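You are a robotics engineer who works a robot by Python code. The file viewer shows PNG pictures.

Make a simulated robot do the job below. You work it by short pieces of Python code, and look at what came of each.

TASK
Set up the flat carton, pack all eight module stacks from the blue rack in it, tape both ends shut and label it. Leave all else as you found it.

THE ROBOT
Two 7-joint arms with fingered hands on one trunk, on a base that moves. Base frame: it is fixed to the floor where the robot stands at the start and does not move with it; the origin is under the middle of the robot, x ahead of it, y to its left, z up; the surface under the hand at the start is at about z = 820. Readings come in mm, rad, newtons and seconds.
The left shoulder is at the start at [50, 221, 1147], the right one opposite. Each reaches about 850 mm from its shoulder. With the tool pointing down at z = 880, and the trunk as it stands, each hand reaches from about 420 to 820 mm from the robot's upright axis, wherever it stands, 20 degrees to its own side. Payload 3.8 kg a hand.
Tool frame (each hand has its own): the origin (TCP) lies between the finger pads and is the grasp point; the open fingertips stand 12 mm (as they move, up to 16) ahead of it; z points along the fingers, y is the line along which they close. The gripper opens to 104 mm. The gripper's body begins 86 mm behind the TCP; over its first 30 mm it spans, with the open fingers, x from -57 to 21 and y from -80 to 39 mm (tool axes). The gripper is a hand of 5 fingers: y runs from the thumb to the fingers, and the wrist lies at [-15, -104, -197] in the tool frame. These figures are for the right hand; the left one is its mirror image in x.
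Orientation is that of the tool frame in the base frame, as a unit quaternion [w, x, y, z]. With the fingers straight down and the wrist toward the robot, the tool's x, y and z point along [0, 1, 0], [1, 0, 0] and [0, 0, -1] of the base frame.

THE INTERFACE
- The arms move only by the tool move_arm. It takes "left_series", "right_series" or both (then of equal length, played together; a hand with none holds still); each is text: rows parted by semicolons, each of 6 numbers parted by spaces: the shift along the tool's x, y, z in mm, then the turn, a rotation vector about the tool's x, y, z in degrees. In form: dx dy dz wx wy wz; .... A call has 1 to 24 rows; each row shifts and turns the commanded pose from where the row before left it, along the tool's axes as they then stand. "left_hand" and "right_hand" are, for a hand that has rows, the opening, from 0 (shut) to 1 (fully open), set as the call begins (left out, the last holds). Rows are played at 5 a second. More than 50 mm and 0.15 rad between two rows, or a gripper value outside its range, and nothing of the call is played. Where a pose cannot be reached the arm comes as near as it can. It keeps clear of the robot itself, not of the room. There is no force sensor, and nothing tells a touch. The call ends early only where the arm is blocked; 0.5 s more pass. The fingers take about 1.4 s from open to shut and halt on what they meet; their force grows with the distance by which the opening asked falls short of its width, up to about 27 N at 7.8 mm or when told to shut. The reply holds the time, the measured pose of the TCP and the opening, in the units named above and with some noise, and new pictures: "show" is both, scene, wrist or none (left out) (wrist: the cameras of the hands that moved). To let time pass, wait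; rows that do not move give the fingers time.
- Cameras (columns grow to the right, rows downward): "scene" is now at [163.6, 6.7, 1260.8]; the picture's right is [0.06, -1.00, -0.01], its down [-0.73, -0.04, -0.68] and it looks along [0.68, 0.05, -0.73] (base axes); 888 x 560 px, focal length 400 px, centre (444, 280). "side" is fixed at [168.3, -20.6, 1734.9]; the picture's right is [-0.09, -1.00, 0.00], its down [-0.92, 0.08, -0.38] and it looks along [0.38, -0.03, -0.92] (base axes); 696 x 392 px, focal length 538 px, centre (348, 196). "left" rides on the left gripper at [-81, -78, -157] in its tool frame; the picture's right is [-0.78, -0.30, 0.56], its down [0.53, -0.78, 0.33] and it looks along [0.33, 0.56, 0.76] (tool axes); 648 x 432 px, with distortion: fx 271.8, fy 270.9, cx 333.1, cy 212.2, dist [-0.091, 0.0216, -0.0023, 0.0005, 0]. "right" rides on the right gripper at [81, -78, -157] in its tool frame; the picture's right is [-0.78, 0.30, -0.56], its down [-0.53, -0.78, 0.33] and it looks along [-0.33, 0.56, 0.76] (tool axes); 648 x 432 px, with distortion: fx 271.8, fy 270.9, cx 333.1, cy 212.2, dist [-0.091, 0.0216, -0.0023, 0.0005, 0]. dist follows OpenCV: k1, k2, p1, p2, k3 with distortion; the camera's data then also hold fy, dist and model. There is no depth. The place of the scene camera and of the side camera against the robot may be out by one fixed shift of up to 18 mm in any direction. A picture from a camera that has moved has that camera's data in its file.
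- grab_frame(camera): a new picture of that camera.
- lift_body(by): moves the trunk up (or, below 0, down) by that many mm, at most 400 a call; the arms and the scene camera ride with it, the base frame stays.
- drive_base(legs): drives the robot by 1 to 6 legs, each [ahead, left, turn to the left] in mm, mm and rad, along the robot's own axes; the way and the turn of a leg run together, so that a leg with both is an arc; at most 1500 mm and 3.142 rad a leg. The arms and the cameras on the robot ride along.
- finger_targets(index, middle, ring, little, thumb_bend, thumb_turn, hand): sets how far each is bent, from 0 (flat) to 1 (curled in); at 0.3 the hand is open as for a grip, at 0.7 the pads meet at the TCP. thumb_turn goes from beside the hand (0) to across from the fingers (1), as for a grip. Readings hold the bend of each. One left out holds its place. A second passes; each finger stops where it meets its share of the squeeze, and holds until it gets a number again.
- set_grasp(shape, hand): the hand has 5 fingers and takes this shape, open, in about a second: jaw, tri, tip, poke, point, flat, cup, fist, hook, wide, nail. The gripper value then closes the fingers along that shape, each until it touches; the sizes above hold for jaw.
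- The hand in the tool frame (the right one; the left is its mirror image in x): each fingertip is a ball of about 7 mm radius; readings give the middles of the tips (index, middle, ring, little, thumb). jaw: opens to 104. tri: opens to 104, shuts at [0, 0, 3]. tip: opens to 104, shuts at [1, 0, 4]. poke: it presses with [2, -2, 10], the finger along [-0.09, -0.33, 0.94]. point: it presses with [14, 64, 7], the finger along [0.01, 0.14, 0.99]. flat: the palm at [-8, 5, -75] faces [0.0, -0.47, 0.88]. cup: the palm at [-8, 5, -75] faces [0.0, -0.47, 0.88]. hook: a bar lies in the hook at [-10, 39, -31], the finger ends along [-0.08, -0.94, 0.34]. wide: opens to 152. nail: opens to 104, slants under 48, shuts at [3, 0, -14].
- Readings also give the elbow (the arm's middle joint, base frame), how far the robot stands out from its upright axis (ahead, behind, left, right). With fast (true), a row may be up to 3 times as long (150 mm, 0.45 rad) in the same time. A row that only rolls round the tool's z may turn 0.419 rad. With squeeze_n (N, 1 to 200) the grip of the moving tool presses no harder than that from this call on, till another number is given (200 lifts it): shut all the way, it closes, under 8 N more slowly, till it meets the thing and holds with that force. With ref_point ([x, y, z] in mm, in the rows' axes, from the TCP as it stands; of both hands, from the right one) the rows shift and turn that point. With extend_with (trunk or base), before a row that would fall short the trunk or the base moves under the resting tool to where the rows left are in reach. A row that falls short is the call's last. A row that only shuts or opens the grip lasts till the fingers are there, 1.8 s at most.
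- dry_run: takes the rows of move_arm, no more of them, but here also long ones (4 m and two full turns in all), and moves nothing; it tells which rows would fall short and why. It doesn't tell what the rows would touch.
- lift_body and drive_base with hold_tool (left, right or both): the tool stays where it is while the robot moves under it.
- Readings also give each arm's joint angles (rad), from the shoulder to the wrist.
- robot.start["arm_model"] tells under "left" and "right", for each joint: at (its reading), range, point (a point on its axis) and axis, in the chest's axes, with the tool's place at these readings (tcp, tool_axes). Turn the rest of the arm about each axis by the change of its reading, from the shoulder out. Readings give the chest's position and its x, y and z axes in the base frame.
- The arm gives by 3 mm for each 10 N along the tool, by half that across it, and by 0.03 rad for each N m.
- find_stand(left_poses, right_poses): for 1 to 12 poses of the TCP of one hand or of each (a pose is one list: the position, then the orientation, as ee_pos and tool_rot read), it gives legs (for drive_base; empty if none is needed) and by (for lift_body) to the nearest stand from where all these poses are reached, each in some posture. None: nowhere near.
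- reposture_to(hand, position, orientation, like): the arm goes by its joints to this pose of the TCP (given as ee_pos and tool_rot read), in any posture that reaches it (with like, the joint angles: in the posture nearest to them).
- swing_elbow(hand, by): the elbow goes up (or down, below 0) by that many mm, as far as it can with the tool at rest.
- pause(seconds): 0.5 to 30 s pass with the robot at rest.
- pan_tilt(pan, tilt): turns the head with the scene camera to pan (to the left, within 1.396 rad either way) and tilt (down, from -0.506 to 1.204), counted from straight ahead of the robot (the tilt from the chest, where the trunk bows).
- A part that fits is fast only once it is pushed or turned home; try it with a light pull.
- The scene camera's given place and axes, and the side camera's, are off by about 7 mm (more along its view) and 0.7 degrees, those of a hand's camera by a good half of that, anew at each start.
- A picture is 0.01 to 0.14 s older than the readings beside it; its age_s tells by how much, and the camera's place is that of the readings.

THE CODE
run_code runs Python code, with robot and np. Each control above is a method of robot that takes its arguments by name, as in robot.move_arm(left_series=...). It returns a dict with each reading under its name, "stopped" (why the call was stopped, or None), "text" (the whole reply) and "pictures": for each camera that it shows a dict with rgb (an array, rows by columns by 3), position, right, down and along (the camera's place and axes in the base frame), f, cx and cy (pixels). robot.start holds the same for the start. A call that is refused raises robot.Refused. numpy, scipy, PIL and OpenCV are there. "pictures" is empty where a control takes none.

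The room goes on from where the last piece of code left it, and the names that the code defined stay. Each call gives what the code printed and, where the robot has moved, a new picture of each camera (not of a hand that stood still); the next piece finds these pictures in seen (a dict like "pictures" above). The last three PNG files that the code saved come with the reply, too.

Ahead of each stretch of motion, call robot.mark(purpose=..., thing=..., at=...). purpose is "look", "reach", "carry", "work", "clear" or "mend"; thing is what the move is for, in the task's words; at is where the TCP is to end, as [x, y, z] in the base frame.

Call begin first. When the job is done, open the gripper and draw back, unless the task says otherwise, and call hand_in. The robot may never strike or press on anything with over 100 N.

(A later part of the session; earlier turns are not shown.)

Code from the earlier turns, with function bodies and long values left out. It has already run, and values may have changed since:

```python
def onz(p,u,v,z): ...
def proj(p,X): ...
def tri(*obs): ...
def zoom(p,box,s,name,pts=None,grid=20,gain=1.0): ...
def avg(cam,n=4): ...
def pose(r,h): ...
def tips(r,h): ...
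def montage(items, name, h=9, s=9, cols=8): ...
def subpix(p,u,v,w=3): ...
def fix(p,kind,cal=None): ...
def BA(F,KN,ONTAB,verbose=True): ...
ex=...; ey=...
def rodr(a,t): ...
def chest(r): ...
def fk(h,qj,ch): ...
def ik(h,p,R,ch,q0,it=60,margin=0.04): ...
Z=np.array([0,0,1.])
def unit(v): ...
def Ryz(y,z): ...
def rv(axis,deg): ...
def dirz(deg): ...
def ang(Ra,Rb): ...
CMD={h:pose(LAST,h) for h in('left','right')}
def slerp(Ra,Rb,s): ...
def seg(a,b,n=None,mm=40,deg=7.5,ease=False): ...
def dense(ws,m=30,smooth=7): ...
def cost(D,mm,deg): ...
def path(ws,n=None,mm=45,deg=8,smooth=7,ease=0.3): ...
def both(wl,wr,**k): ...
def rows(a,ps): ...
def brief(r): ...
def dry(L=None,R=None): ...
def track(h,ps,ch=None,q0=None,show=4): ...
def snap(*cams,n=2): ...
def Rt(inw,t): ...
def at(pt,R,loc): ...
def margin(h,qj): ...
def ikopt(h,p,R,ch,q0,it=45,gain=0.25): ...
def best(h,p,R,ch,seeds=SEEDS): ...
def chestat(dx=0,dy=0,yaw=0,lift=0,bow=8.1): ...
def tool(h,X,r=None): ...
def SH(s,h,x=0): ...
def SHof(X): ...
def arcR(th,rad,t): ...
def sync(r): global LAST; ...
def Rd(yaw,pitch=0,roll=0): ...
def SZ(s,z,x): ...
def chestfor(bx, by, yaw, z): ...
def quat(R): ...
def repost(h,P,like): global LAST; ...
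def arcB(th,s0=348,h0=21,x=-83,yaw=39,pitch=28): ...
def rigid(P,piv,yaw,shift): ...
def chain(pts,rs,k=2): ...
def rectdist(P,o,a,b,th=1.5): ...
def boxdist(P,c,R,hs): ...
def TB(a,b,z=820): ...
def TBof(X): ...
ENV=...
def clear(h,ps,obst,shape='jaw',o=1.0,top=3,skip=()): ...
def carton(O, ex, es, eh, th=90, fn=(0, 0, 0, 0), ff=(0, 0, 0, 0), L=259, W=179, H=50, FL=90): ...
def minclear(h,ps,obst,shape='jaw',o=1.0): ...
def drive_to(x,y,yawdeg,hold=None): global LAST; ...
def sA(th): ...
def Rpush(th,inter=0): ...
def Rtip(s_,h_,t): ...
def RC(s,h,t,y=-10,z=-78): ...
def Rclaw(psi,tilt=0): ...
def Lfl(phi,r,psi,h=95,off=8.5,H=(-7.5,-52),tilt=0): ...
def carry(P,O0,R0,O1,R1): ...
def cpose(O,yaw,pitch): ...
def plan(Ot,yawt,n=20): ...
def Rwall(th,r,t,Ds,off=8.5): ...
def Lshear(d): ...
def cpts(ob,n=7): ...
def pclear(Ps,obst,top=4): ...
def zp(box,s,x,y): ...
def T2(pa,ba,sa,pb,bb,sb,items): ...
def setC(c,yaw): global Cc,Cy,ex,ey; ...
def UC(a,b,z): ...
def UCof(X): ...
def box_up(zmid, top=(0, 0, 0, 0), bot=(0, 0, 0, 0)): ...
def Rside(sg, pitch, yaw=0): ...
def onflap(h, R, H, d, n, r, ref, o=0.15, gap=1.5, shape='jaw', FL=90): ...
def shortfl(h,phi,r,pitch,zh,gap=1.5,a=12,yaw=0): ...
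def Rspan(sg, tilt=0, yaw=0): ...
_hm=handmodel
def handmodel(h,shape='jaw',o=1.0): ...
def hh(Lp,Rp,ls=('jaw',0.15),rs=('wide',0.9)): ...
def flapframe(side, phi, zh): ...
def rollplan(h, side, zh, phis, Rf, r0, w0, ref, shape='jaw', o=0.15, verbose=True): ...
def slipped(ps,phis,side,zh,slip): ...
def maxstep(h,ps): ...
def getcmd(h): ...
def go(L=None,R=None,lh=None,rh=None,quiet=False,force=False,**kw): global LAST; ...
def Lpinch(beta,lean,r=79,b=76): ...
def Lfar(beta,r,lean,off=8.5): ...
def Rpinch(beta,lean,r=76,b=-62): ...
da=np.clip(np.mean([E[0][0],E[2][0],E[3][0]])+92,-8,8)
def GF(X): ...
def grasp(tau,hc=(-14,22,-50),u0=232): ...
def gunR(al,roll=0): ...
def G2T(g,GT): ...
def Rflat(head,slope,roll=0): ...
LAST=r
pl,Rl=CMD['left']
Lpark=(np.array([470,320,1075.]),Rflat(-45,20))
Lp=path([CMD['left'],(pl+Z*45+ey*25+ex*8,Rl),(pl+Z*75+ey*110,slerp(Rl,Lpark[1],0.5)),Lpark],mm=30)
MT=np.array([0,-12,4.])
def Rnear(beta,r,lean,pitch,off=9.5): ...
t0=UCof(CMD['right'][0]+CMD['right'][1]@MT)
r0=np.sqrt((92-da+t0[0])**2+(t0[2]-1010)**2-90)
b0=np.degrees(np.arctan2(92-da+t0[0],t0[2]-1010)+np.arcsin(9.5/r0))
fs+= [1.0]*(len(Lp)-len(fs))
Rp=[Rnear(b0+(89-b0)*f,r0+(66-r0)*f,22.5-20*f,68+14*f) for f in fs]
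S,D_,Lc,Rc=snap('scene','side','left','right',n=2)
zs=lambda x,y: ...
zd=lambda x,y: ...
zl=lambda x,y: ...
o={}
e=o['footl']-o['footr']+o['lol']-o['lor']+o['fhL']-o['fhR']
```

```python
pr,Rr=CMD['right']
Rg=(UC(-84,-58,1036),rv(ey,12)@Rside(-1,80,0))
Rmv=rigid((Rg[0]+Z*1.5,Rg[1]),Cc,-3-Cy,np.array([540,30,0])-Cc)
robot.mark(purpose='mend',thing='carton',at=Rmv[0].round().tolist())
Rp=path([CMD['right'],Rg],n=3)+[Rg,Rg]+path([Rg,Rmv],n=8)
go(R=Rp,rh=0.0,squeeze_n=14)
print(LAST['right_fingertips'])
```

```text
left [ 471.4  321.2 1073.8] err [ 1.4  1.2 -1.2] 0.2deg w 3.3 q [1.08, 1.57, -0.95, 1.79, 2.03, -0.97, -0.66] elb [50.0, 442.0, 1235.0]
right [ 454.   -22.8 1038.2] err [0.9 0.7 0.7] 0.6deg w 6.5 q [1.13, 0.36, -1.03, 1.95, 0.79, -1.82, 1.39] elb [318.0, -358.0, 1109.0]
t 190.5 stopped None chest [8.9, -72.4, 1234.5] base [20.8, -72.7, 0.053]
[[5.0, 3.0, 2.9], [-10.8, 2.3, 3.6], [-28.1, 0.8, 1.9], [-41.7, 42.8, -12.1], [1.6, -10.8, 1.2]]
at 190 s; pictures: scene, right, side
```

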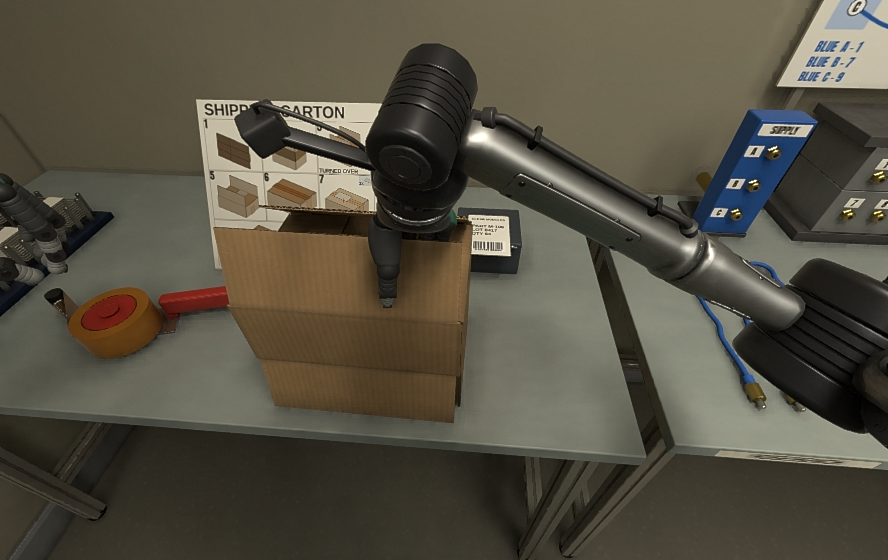

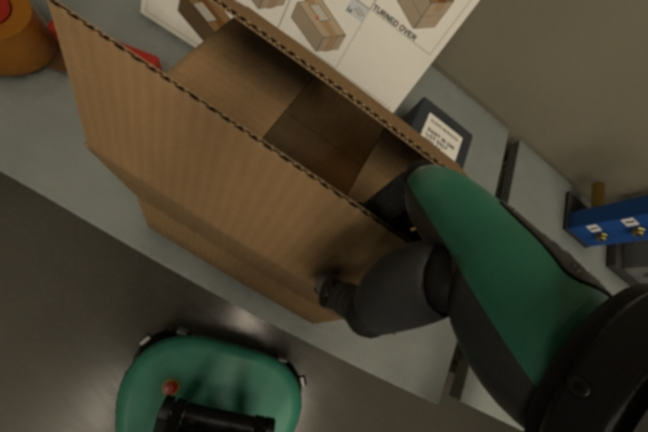

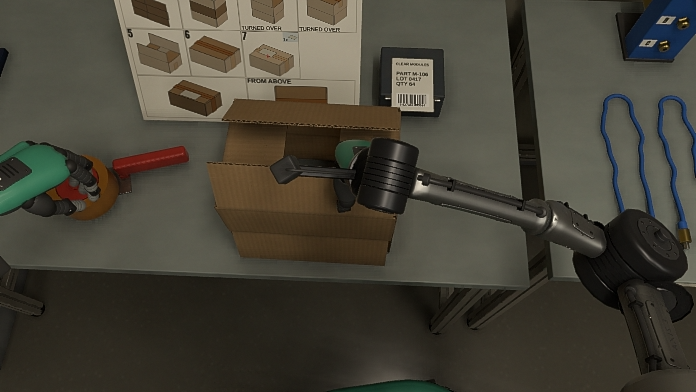

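```python
setC([540,30],-3)
pr,Rr=CMD['right']; dd=unit(ex*0.36+Z*0.93)
Rend=(pr+dd*95+Z*12+ey*10,slerp(Rr,Rd(0,0,0),0.7))
Rp=[(pr-Z*1,Rr)]+path([(pr-Z*1,Rr),(pr+dd*60,Rr),Rend],mm=28)
robot.mark(purpose='clear',thing='carton',at=Rend[0].round().tolist())
go(R=Rp,rh=0.26,quiet=True)
robot.mark(purpose='reach',thing='tape gun',at=[520,260,1135])
drive_to(25,205,6)
```

```text
left [ 452.5  622.6 1074.7] err [0. 0. 0.] 0.0deg w 3.3 q [1.08, 1.56, -0.95, 1.79, 2.03, -0.97, -0.66] elb [28.0, 725.0, 1233.0]
right [ 489.1  288.8 1136. ] err [0. 0. 0.] 0.0deg w 38.9 q [1.54, 0.31, -1.17, 1.79, 0.97, -1.83, 1.36] elb [365.0, -43.0, 1219.0]
t 194.9 stopped None chest [12.9, 208.4, 1236.1] base [25.8, 207.6, 0.104]
at 195 s; pictures: scene, right, left, side
```

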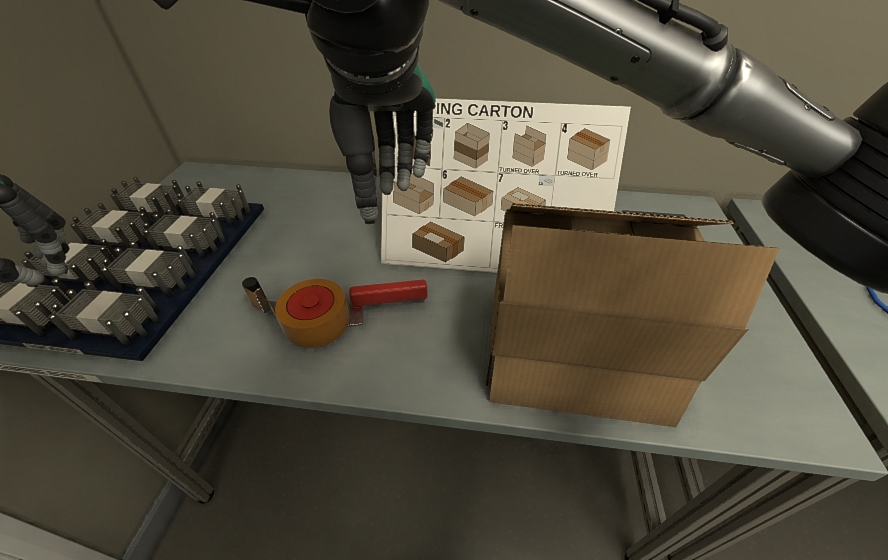

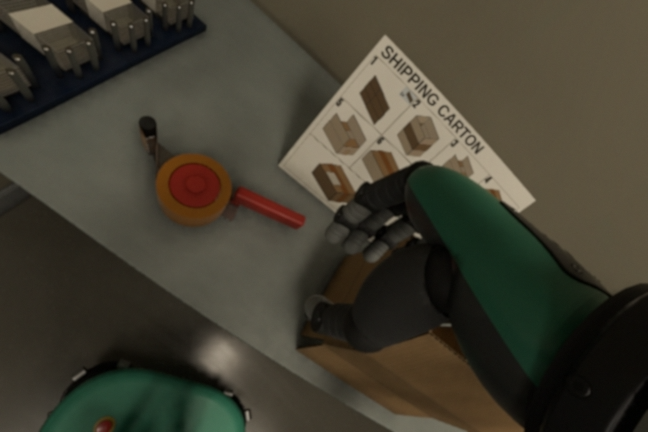

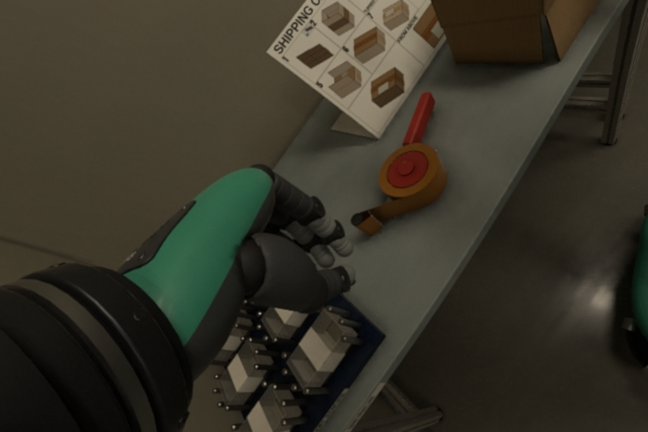

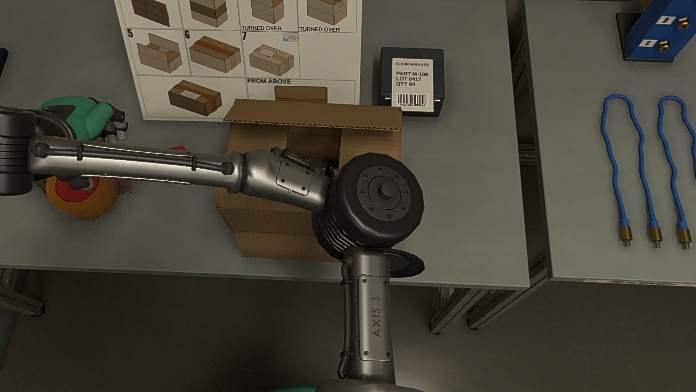

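```python
r=robot.set_grasp(shape='hook',hand='right'); LAST=r; print(r['right_fingertips'],r['right_bend'],r['right_width'])
r=robot.set_grasp(shape='flat',hand='left'); LAST=r; print(r['left_fingertips'],r['left_bend'],r['left_width'],r['right_fingertips'])
S,D_,Lc,Rc=snap('scene','side','left','right',n=3)
zoom(S,(220,240,450,370),4.5,'/tmp/a.png',gain=1.3)
zoom(Lc,(330,70,470,250),6,'/tmp/b.png',gain=1.6)
zoom(Rc,(120,100,460,330),3,'/tmp/c.png',gain=1.6)
```

```text
[[6.8, 34.0, -15.8], [-11.2, 38.4, -10.7], [-28.3, 34.1, -14.3], [-47.3, 24.9, -27.2], [50.6, 49.3, -41.8]] [0.58, 0.51, 0.54, 0.62, 0.33, 0.12] 39.9
[[-12.1, 94.1, -22.5], [11.0, 103.6, -16.9], [33.0, 94.7, -20.2], [56.0, 68.6, -29.3], [-44.7, 53.7, -46.5]] [0.02, 0.02, 0.02, 0.1, 0.71, 0.23] 96.1 [[8.3, 33.1, -15.8], [-11.1, 37.0, -10.4], [-29.3, 31.7, -16.5], [-47.8, 21.8, -30.1], [49.9, 48.3, -41.6]]
at 197 s; pictures: scene, left, side, a.png, b.png, c.png
```

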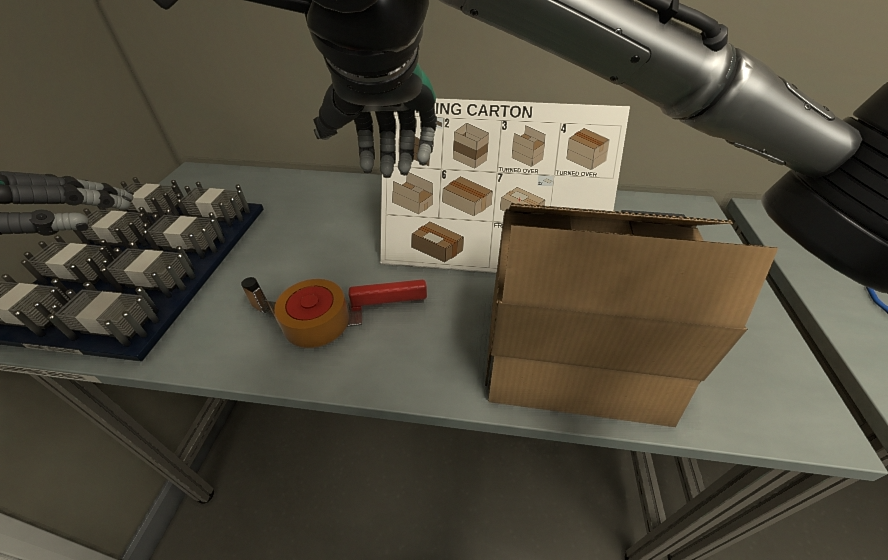

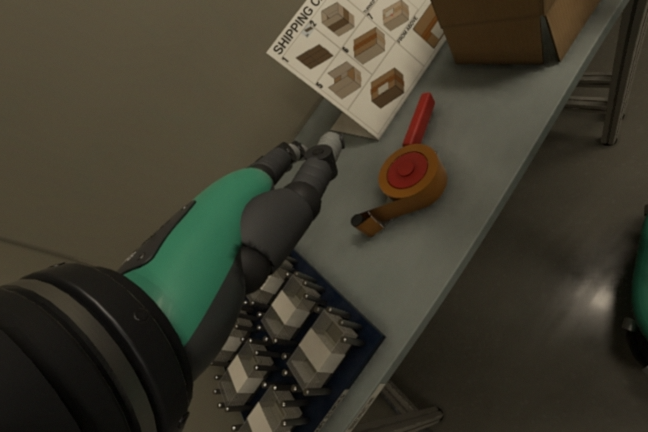

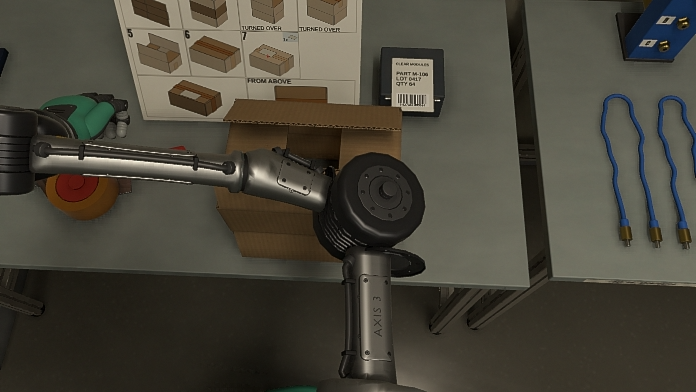

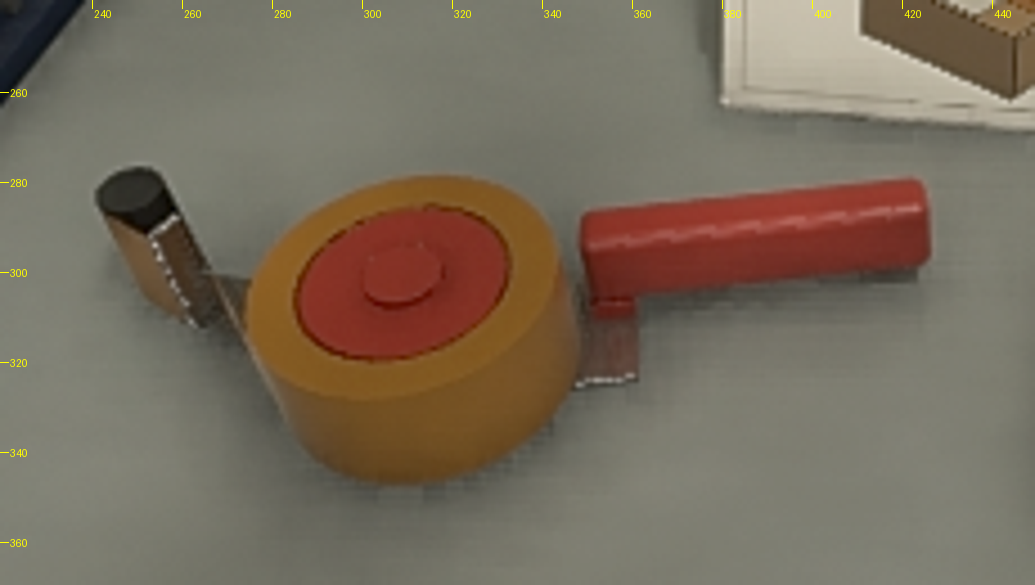

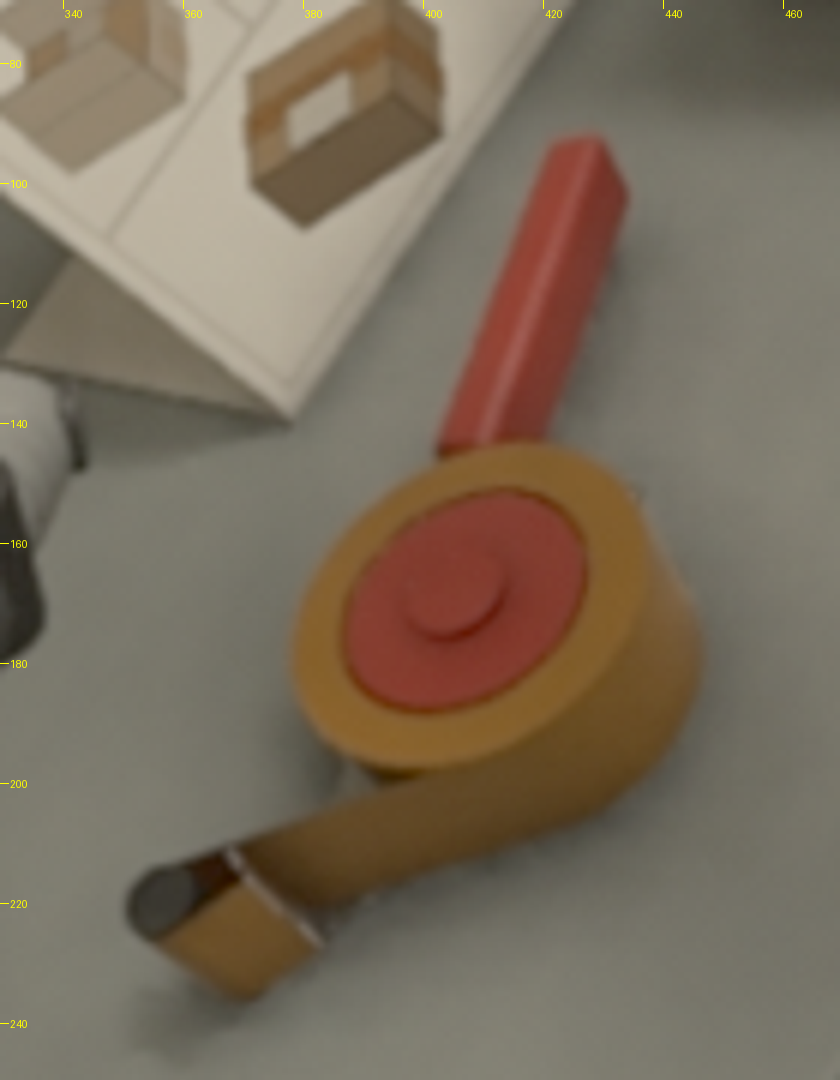

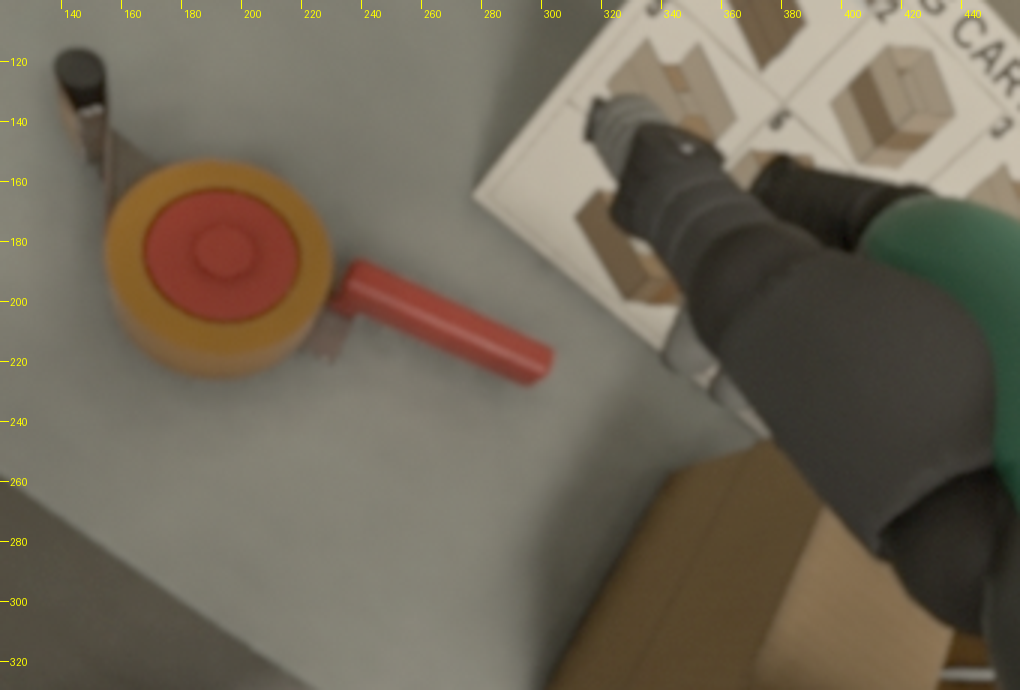

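```python
zs=lambda x,y:(S,*zp((220,240),4.5,x,y)); zl=lambda x,y:(Lc,*zp((330,70),6,x,y)); zr=lambda x,y:(Rc,*zp((120,100),3,x,y))
g={}
for nm,its in [('roller top',[zs(132,190),zl(163,902),zr(80,69)]),('hub',[zs(404,272),zl(452,590),zr(224,251)]),('blade top',[zs(153,234),zl(231,855),zr(83,113)]),('blade bot',[zs(198,326),zl(321,942),zr(96,165)]),('h end top',[zs(920,192),zl(574,140),zr(546,357)]),('h root top',[zs(586,228),zr(356,270)]),('h end near bot',[zs(928,262),zl(629,198),zr(527,385)]),('sign corner',[zs(722,104),zl(293,420),zr(472,194)])]:
    X,e=tri(*its); g[nm]=X; print(nm,X.round(1),GF(X).round(1),e)
o={}
for nm,its in [('ntipR',[(S,778,248),(D_,400,171)]),('ftipL',[(S,506,208),(D_,223,119)]),('ftipR',[(S,733,223),(D_,401,129)]),('footl',[(S,490,401),(D_,241,256),(Lc,557,60)]),('footr',[(S,677,426),(D_,385,264)])]:
    X,e=tri(*its); o[nm]=X; print(nm,X.round(1),UCof(X).round(1),e)
```

```text
roller top [636.1 547.7 875.1] [-4.7  0.2 24.1] [1.0, 0.7, 0.5]
hub [593.  435.2 878.4] [108.1 -42.2  27.4] [0.5, 0.5, 0.6]
blade top [614.1 529.8 879.3] [ 13.4 -21.6  28.3] [2.7, 2.6, 0.8]
blade bot [616.9 530.8 822.7] [ 12.3 -18.8 -28.3] [2.7, 0.7, 2.9]
h end top [647.2 256.6 865.3] [286.3  13.   14.3] [1.6, 1.2, 2.6]
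h root top [629.7 378.5 863.6] [164.5  -5.2  12.6] [0.8, 0.8]
h end near bot [639.1 253.7 835.3] [289.3   4.9 -15.7] [0.9, 0.7, 1.3]
sign corner [741.1 346.6 825.4] [195.8 106.4 -25.6] [0.1, 0.7, 0.6]
ntipR [ 462.4 -102.2 1095.8] [ -70.6 -136.1 1095.8] [1.8, 1.8]
ftipL [ 587.7  140.4 1054.9] [  41.9  112.7 1054.9] [0.7, 0.7]
ftipR [ 542.3 -115.2 1066. ] [   9.9 -144.9 1066. ] [0.8, 0.8]
footl [450.5 155.8 824.5] [-95.9 120.9 824.5] [2.5, 2.3, 3.8]
footr [411.8 -92.8 827.5] [-121.6 -129.4  827.5] [0.9, 0.9]
at 197 s; pictures: none, as the robot has not moved
```

```python
setC([542,22],-9)
G0=np.array([636,547.5,850.]); gu=unit(np.array([638.4,317,850.])-G0); gv=np.cross(Z,gu); RG0=np.column_stack([gu,gv,Z])
def grasp(tau,hc,u0=230):
    ha=rv(Z,7.5)@np.array([1.,0,0]); hv=np.cross(Z,ha); t=np.radians(tau)
    R=Ryz(hv*np.cos(t)+Z*np.sin(t),hv*np.sin(t)-Z*np.cos(t)); return (np.array([230.5,0,0])+ha*(u0-230.5)-R@np.array(hc),R)
_hm2=handmodel
def handmodel(h,shape='jaw',o=1.0):
    if shape not in('hook','power'): return _hm2(h,shape,o)
    S1,N=_hm('right','flat',1.0); keep=[i for i,n in enumerate(N) if n in('palm','wrist','cam')]; S1=[list(S1[i]) for i in keep]; N=[N[i] for i in keep]
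    fg={'idx':[(9,31,-72),(9,61,-46),(8,52,-22),(8,33,-16)],'mid':[(-11,32,-72),(-11,65,-44),(-11,57,-18),(-11,37,-10)],'ring':[(-30,29,-74),(-30,60,-47),(-30,51,-23),(-29,32,-16)],'lit':[(-48,20,-80),(-49,45,-56),(-49,38,-37),(-48,22,-30)]}
    if shape=='power': fg={k:[v[0],(v[0][0],v[0][1]+6,v[0][2]+42),(v[0][0],v[0][1]-18,v[0][2]+48),(v[0][0],v[0][1]-32,v[0][2]+35)] for k,v in fg.items()}
    for k,v in fg.items(): c=chain(v,[10,9,8,7]); S1+=list(c); N+=[k]*len(c)
    c=chain([(18,-25,-95),(38,3,-74),(47,32,-54),(50,48,-42)],[16,13,10,8]); S1+=list(c); N+=['thumb']*len(c)
    S1=np.array(S1,float)
    if h=='left': S1[:,0]*=-1
    return S1,N
def armpts(h,ps,ch=None,q0=None):
    ch=ch or chest(LAST); qj=LAST[h+'_joint angles'] if q0 is None else q0; out=[]
    for p,R in ps:
        qj,ep,er,pts=ik(h,p,R,ch,qj,it=40); sh,el,wr=pts[1],pts[3],pts[5]
        out.append(np.array([[*(sh+(el-sh)*f),55] for f in(.4,.6,.8)]+[[*el,75]]+[[*(el+(wr-el)*f),r] for f,r in((.2,58),(.35,45),(.5,38),(.65,35),(.8,35),(1,50))]))
    return out
def armclear(h,ps,obst,top=3,**k):
    res={}
    for i,A in enumerate(armpts(h,ps,**k)):
        for nm,ob in obst.items():
            d=(boxdist(A[:,:3],*ob[1:]) if ob[0]=='box' else rectdist(A[:,:3],*ob[1:]))-A[:,3]
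            if nm not in res or d.min()<res[nm][0]: res[nm]=(round(float(d.min())),int(d.argmin()),i)
    print(h,'arm clear:',sorted([(v,k) for k,v in res.items()])[:top])
GT=grasp(24,(-14,12.6,-42.7)); Pg=G2T((G0,RG0),GT); print(Pg[0])
Rp=path([CMD['right'],(Pg[0]+[-25,-5,150],slerp(CMD['right'][1],Pg[1],0.85)),(Pg[0]+[3,0,60],Pg[1]),(Pg[0]+[3,0,14],Pg[1])],mm=40)
print(len(Rp),track('right',Rp+[Pg],show=3)[1:])
BX=box_up(960,top=(-52,-90,-21,-90))
clear('right',Rp+[Pg],{**ENV,**BX},'hook',top=6); armclear('right',Rp+[Pg],{**ENV,**BX})
```

```text
[642.2 332.2 805.9]
right 0 [ 503.8  293.2 1115.4] [1.53, 0.32, -1.24, 1.78, 0.91, -1.75, 1.36] e 0 0 elb [ 366.  -46. 1214.] wr [ 405.  265. 1314.]
right 3 [ 560.7  310.3 1035.3] [1.46, 0.32, -1.44, 1.69, 0.63, -1.48, 1.39] e 0 0 elb [ 363.  -43. 1186.] wr [ 428.  278. 1213.]
right 6 [621.3 327.9 941.9] [1.32, 0.23, -1.6, 1.43, 0.27, -1.19, 1.5] e 0 0 elb [ 355.  -18. 1143.] wr [ 458.  290. 1090.]
right 9 [645.2 332.2 845.6] [1.16, 0.1, -1.67, 1.1, 0.03, -0.97, 1.63] e 0 0 elb [ 334.   17. 1097.] wr [473. 293. 983.]
right 11 [642.2 332.2 805.9] [1.09, 0.05, -1.67, 0.97, -0.05, -0.9, 1.69] e 0 0 elb [ 322.   32. 1079.] wr [470. 293. 944.]
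11 (np.float64(0.0031523928287988325), np.float64(0.25798723581823246))
right clear: [((-15, 'thumb', 11), 'roll'), ((-8, 'thumb', 11), 'gunh'), ((3, 'mid', 11), 'table'), ((47, 'mid', 11), 'sign'), ((67, 'wrist', 8), 'AB'), ((67, 'wrist', 8), 'BC')]
right arm clear: [((21, 7, 9), 'AB'), ((21, 7, 9), 'BC'), ((22, 7, 9), 'BCf')]
at 197 s; pictures: none, as the robot has not moved
```

```python
ha=RG0@(rv(Z,7.5)@np.array([1.,0,0])); hv=np.cross(Z,ha); HC=np.array([638.4,317,850.])
def hookpose(d,ztip,tau=18,roll=7,du=0):
    t=np.radians(tau); R=Ryz(hv*np.cos(t)+Z*np.sin(t),hv*np.sin(t)-Z*np.cos(t)); R=rv(hv,roll)@R
    X=HC+hv*d+ha*(du-3); X[2]=ztip; return at(X,R,[-11,37,-10.4])
Pg=hookpose(38,826.5); print(Pg[0],(Pg[0]+np.array(LAST['right_fingertips'])@Pg[1].T).round(1))
S_,N_=handmodel('right','hook'); W=Pg[0]+S_[:,:3]@Pg[1].T; Wg=GF(W)
dh=boxdist(W,HC,np.column_stack([ha,hv,Z]),np.array([62,11,15.]))-S_[:,3]
dr=np.hypot(np.maximum(np.hypot(Wg[:,0]-111,Wg[:,1]+42)-57,0),np.maximum(Wg[:,2]-26,0))-S_[:,3]
for n in dict.fromkeys(N_): m=np.array(N_)==n; print(n,round(dh[m].min()),round(dr[m].min()),round((W[m,2]-S_[m,3]).min()-820))
Ph=hookpose(47,872)
Rp=path([CMD['right'],(Ph[0]+[-30,-5,110],slerp(CMD['right'][1],Ph[1],0.85)),(Ph[0]+[0,0,25],Ph[1]),Ph],mm=40)
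armclear('right',Rp+[Pg],{**ENV,**BX})
robot.mark(purpose='reach',thing='tape gun',at=Pg[0].round().tolist())
go(R=Rp,squeeze_n=200)
```

```text
[642.  334.2 806.7] [[667.6 343.1 832.8]
 [675.6 325.2 826.5]
 [671.4 305.9 828.4]
 [660.6 284.6 835.9]
 [668.7 381.3 866.8]]
palm 2 42 47
wrist 54 63 57
cam 122 66 105
idx 10 49 6
mid 8 67 -1
ring 7 85 1
lit 0 100 9
thumb 1 10 39
right arm clear: [((8, 7, 9), 'BCf'), ((9, 7, 9), 'BC'), ((10, 7, 10), 'AB')]
left [ 452.8  623.4 1073.5] err [ 0.3  0.8 -1.2] 0.0deg w 0.0 q [1.08, 1.56, -0.95, 1.79, 2.03, -0.97, -0.66] elb [28.0, 722.0, 1233.0]
right [648.9 335.4 852.1] err [-2.  -0.1 -0.1] 0.1deg w 39.9 q [1.14, 0.14, -1.54, 1.11, 0.16, -0.89, 1.52] elb [335.0, 6.0, 1096.0]
t 199.9 stopped None chest [12.3, 205.0, 1234.5] base [25.8, 207.3, 0.102]
at 200 s; pictures: scene, right, left, side
```

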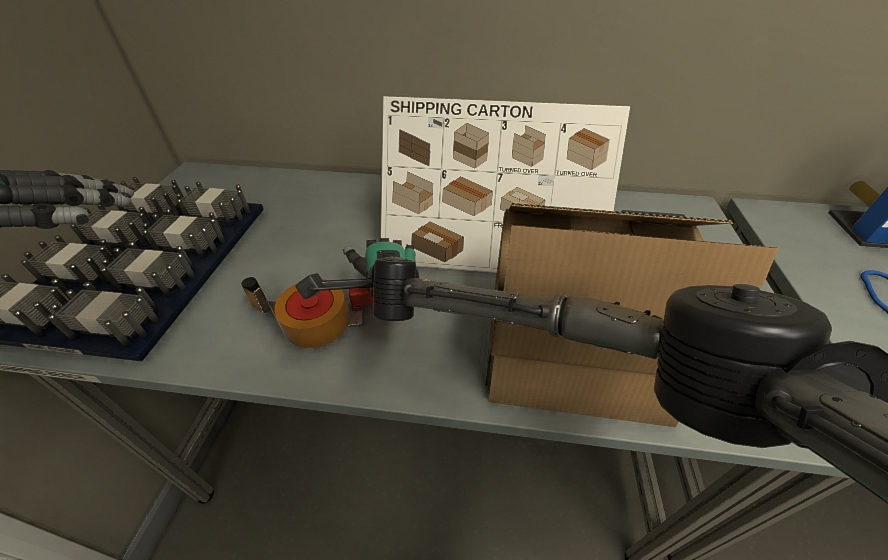

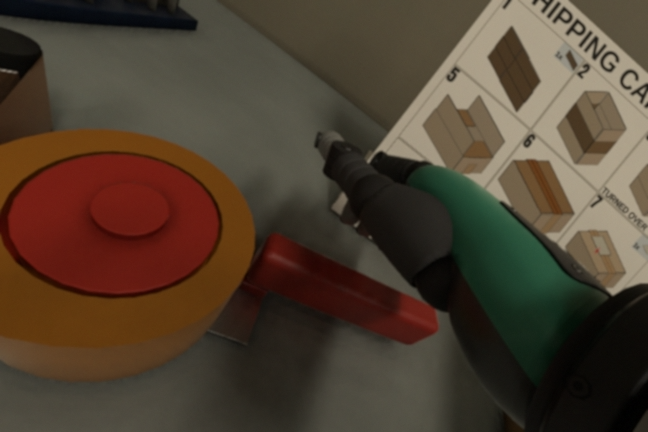

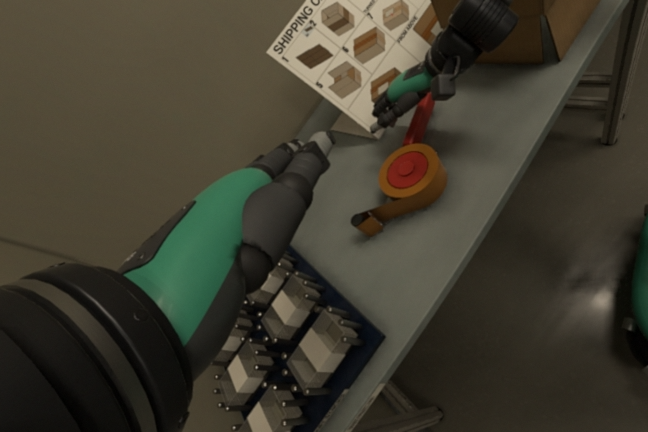

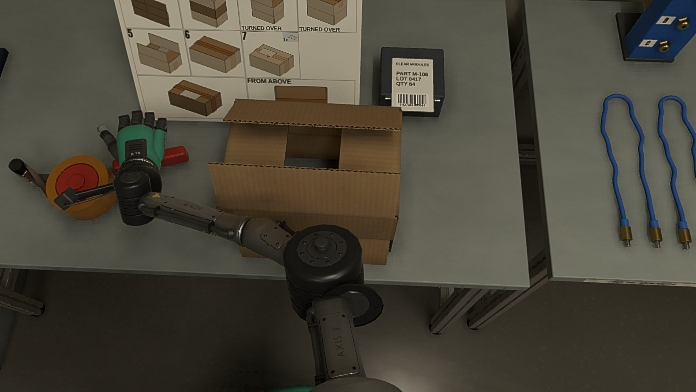

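```python
Rc=snap('right',n=3)
cs=[HC+ha*a+hv*b+Z*c for a in(-62,62) for b in(-11,11) for c in(-15,15)]
cir=[G0+RG0@np.array([111+57*np.cos(t),-42+57*np.sin(t),25]) for t in np.linspace(0,6.28,24)]
zoom(Rc,(0,100,480,400),2.3,'/tmp/a.png',pts=[np.ravel(proj(Rc,c)) for c in cs+cir+[G0+RG0@np.array([108,-42,28.])]],gain=1.5)
A=armpts('right',[CMD['right'],Pg]); print(LAST['right_elbow'],A[0][3],A[1][3])
```

```text
[334.9, 6.3, 1095.6] [ 333.4    8.  1094.2   75. ] [ 321.3   19.1 1075.3   75. ]
at 200 s; pictures: a.png
```

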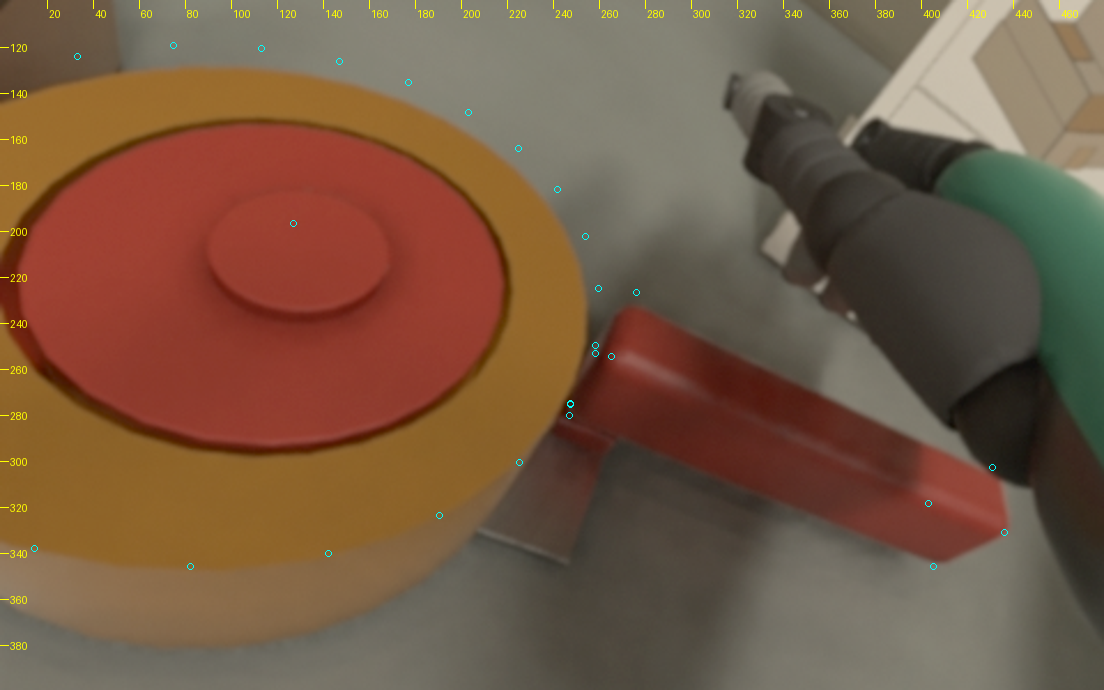

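```python
Rp=[hookpose(47,858),hookpose(47,842),hookpose(46,831),hookpose(42,826.5),hookpose(37,826)]
go(R=Rp); print(tips(LAST,'right').round(1))
go(R=[hookpose(37,826),hookpose(37,827),hookpose(37,828.5),hookpose(37,830),hookpose(37,831),hookpose(37,831),hookpose(37,831)],rh=0.0)
print(tips(LAST,'right').round(1),LAST['right_fingertips'],LAST['right_bend'])
```

```text
left [ 452.7  623.2 1073.5] err [ 0.2  0.6 -1.2] 0.0deg w 0.0 q [1.08, 1.56, -0.95, 1.79, 2.03, -0.97, -0.66] elb [28.0, 722.0, 1233.0]
right [641.7 333.5 807.3] err [ 0.7 -0.6  1.1] 0.2deg w 39.9 q [1.08, 0.09, -1.57, 1.01, 0.07, -0.82, 1.6] elb [326.0, 17.0, 1077.0]
t 201.3 stopped None chest [12.1, 204.9, 1234.7] base [25.9, 207.3, 0.104]
[[667.3 342.4 833.4]
 [675.4 325.7 828.4]
 [671.  305.2 829.1]
 [660.3 284.  836.7]
 [668.7 381.5 867.7]]
left [ 452.9  623.2 1073.5] err [ 0.4  0.6 -1.2] 0.0deg w 0.0 q [1.08, 1.56, -0.95, 1.79, 2.03, -0.97, -0.66] elb [28.0, 722.0, 1233.0]
right [641.4 333.7 812.2] err [ 0.4 -0.4  1. ] 0.1deg w 19.0 q [1.08, 0.1, -1.57, 1.02, 0.08, -0.83, 1.59] elb [324.0, 17.0, 1076.0]
t 203.2 stopped None chest [12.3, 204.9, 1234.6] base [25.8, 207.3, 0.102]
[[633.1 334.1 857.3]
 [652.8 321.4 838.3]
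 [639.6 301.5 848.1]
 [646.  284.  845.6]
 [672.  371.1 873.3]] [[7.0, 6.0, -44.9], [-10.5, 17.6, -23.3], [-27.0, 6.1, -39.5], [-45.5, 9.7, -38.0], [39.8, 51.4, -42.9]] [0.89, 0.75, 0.83, 0.76, 0.81, 0.14]
at 203 s; pictures: scene, right, side
```

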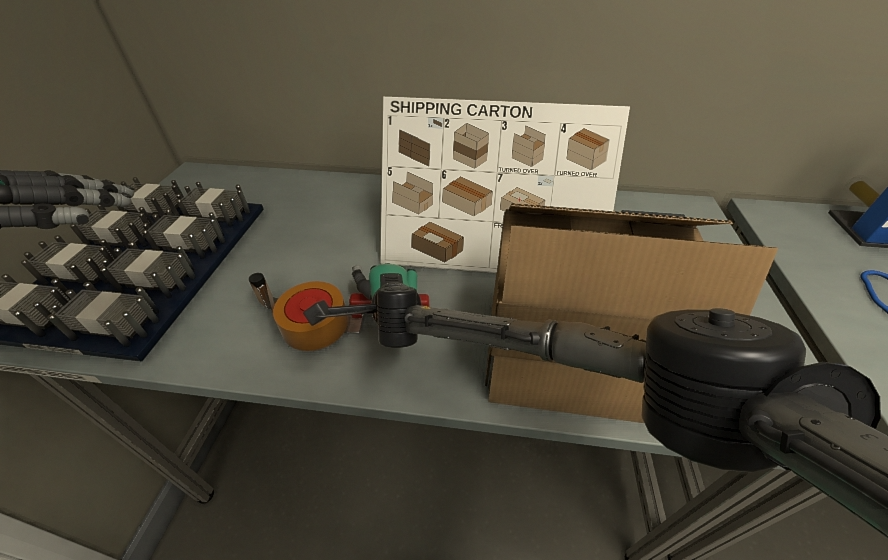

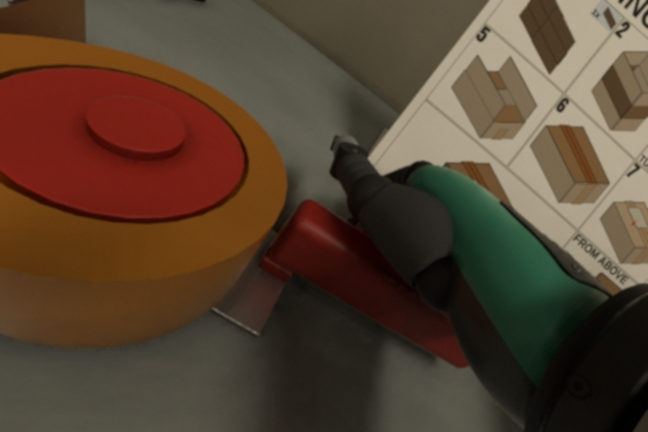

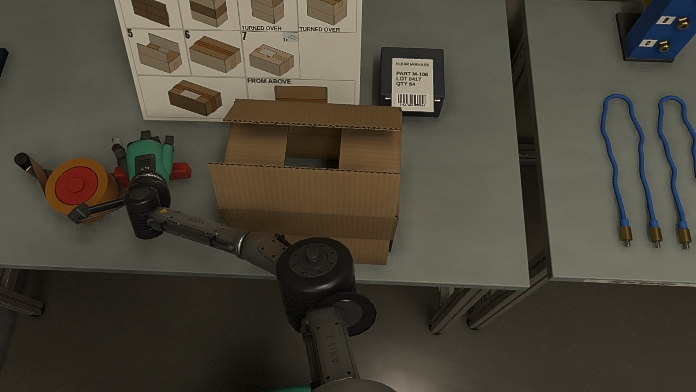

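```python
pr,Rr=CMD['right']
Rv=Ryz(rv(Z,-3)@np.array([1.,0,0]),-Z)
Rup_=(np.array([612,318,925.]),slerp(Rr,Rv,0.45))
Rp=path([CMD['right'],(pr+np.array([2,0,25]),Rr),Rup_],mm=30)
print(track('right',Rp,show=0)[1:]); armclear('right',Rp,BX)
robot.mark(purpose='mend',thing='tape gun',at=Rup_[0].round().tolist())
go(R=Rp,rh=1.0,quiet=True)
r=robot.set_grasp(shape='jaw',hand='right'); LAST=r; brief(r)
```

```text
(np.float64(0.0011545519092239144), np.float64(0.5294570251132127))
right arm clear: [((8, 7, 0), 'BC'), ((9, 7, 0), 'AB'), ((9, 7, 0), 'BCf')]
left [ 452.8  623.2 1073.6] err [ 0.3  0.6 -1.1] 0.0deg w 0.0 q [1.07, 1.56, -0.95, 1.79, 2.03, -0.97, -0.66] elb [27.0, 723.0, 1234.0]
right [612.5 317.8 925.5] err [ 0.5 -0.2  0.5] 0.1deg w 97.3 q [1.25, 0.23, -1.47, 1.39, 0.42, -1.22, 1.41] elb [350.0, -20.0, 1130.0]
t 205.7 stopped None chest [11.7, 205.5, 1237.3] base [25.8, 207.3, 0.102]
at 206 s; pictures: scene, right, side
```

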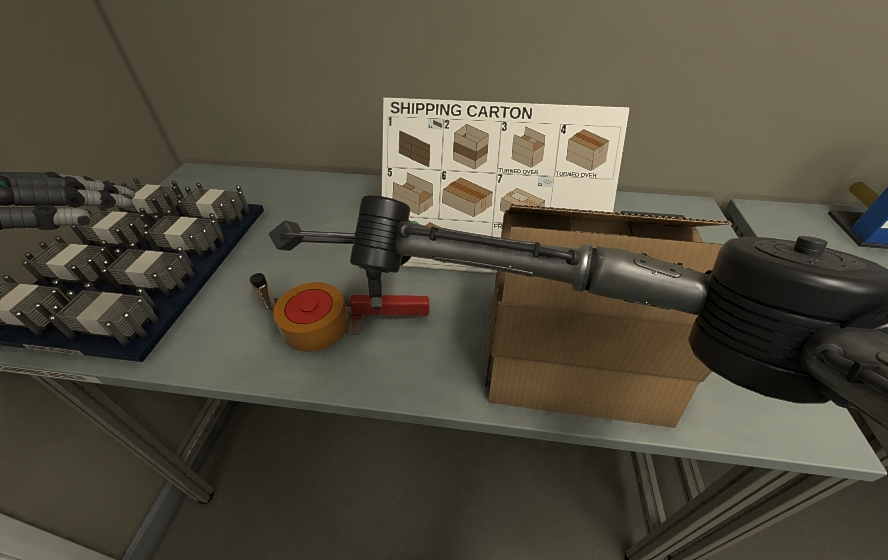

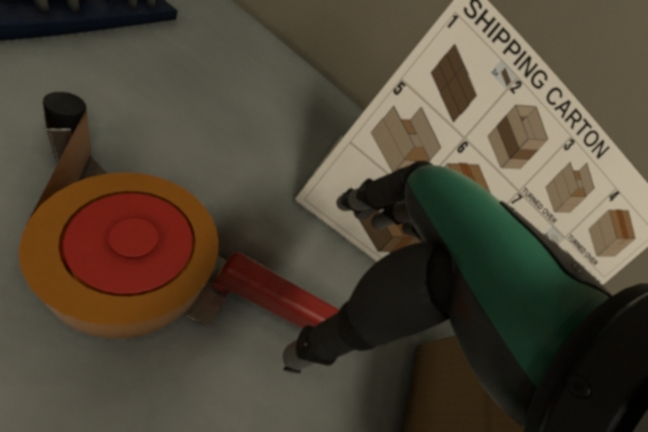

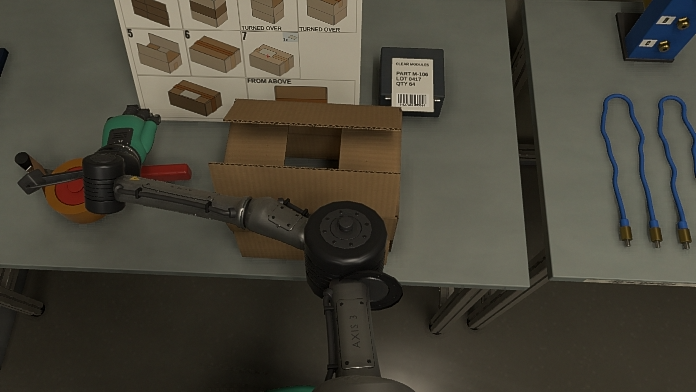

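```python
S,D_,Lc,Rc=snap('scene','side','left','right',n=3)
zoom(S,(220,240,450,370),4.5,'/tmp/a.png',gain=1.3)
rt=tri((S,257.5,277.5),(Rc,63.5,102.5))[0]; hub=tri((S,308.5,301.5),(Rc,133,237))[0]; print(rt,hub)
print(onz(S,353,299,865),onz(S,427,300,865),onz(Rc,236,258,865),onz(D_,187,168,865))
```

```text
[646.1 536.2 878.6] [582.3 431.5 888.2]
[609.4 370.3 865. ] [607.4 248.5 865. ] [615.6 371.2 865. ] [607.7 245.1 865. ]
at 206 s; pictures: a.png
```

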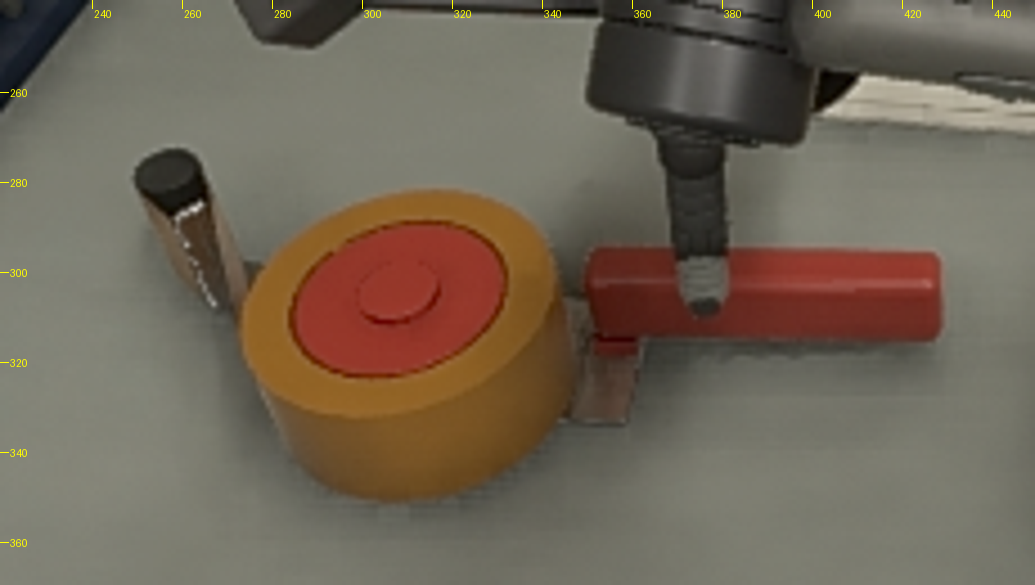

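```python
HC=np.array([609.7,308.5,850.]); ha=rv(Z,-1.6)@np.array([0,-1.,0]); hv=np.cross(Z,ha)
def pinchpose(z,tau=-2,roll=4,dv=0,du=-18):
    t=np.radians(tau); R=rv(hv,roll)@Ryz(hv*np.cos(t)+Z*np.sin(t),hv*np.sin(t)-Z*np.cos(t)); X=HC+ha*du+hv*dv; X[2]=z; return (X,R)
Pp=pinchpose(832); Rp=path([CMD['right'],pinchpose(880),Pp],mm=25)
print(track('right',Rp,show=3)[1:]); armclear('right',Rp,BX)
```

```text
right 0 [611.4 321.  909.2] [1.24, 0.19, -1.46, 1.3, 0.48, -1.21, 1.37] e 0 0 elb [ 347.   -6. 1127.] wr [ 489.  289. 1094.]
right 3 [610.2 326.5 848. ] [1.18, 0.06, -1.45, 1.04, 0.56, -1.13, 1.31] e 0 0 elb [ 337.   28. 1110.] wr [ 512.  300. 1047.]
right 4 [610.2 326.5 832. ] [1.16, 0.05, -1.46, 0.99, 0.55, -1.09, 1.31] e 0 0 elb [ 333.   33. 1104.] wr [ 512.  300. 1031.]
(np.float64(0.001196250141064218), np.float64(0.44832556501760945))
right arm clear: [((22, 7, 4), 'BCf'), ((29, 7, 4), 'BC'), ((31, 7, 4), 'AB')]
at 206 s; pictures: none, as the robot has not moved
```

```python
Pp=pinchpose(832.5); Rp=path([CMD['right'],pinchpose(880),Pp],mm=20)
robot.mark(purpose='reach',thing='tape gun',at=Pp[0].round().tolist())
go(R=Rp,rh=0.5); print(tips(LAST,'right').round(1))
go(R=[Pp],rh=0.0); print(tips(LAST,'right').round(1),LAST['right_fingertips'],LAST['right_bend'])
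```

```text
left [ 452.8  623.4 1073.4] err [ 0.3  0.8 -1.3] 0.0deg w 0.0 q [1.08, 1.56, -0.95, 1.79, 2.03, -0.97, -0.66] elb [31.0, 719.0, 1233.0]
right [610.4 326.5 834.2] err [0.2 0.  1.7] 0.3deg w 51.7 q [1.17, 0.06, -1.47, 1.01, 0.56, -1.1, 1.32] elb [338.0, 30.0, 1102.0]
t 207.5 stopped None chest [13.4, 205.6, 1234.6] base [25.8, 207.3, 0.102]
[[643.4 330.9 829.3]
 [643.3 315.4 827.5]
 [643.5 299.  831.3]
 [644.6 281.8 841.6]
 [576.1 328.1 832.2]]
left [ 452.9  623.3 1073.4] err [ 0.4  0.7 -1.3] 0.0deg w 0.0 q [1.08, 1.56, -0.95, 1.79, 2.03, -0.97, -0.66] elb [31.0, 719.0, 1233.0]
right [610.5 326.9 834.7] err [0.3 0.4 2.2] 0.3deg w 10.2 q [1.17, 0.05, -1.47, 1.01, 0.57, -1.1, 1.31] elb [338.0, 31.0, 1109.0]
t 210.2 stopped None chest [13.5, 205.5, 1234.7] base [25.8, 207.3, 0.102]
[[622.9 327.2 831.1]
 [616.8 315.5 831.6]
 [617.3 299.3 833.4]
 [617.9 281.6 842.8]
 [597.8 327.8 834.6]] [[0.4, 12.5, 3.2], [-11.4, 6.7, 2.0], [-27.4, 7.5, -1.0], [-44.4, 8.1, -11.6], [0.6, -12.7, 0.6]] [0.67, 0.71, 0.7, 0.7, 0.63, 1.0]
at 210 s; pictures: scene, right, side
```

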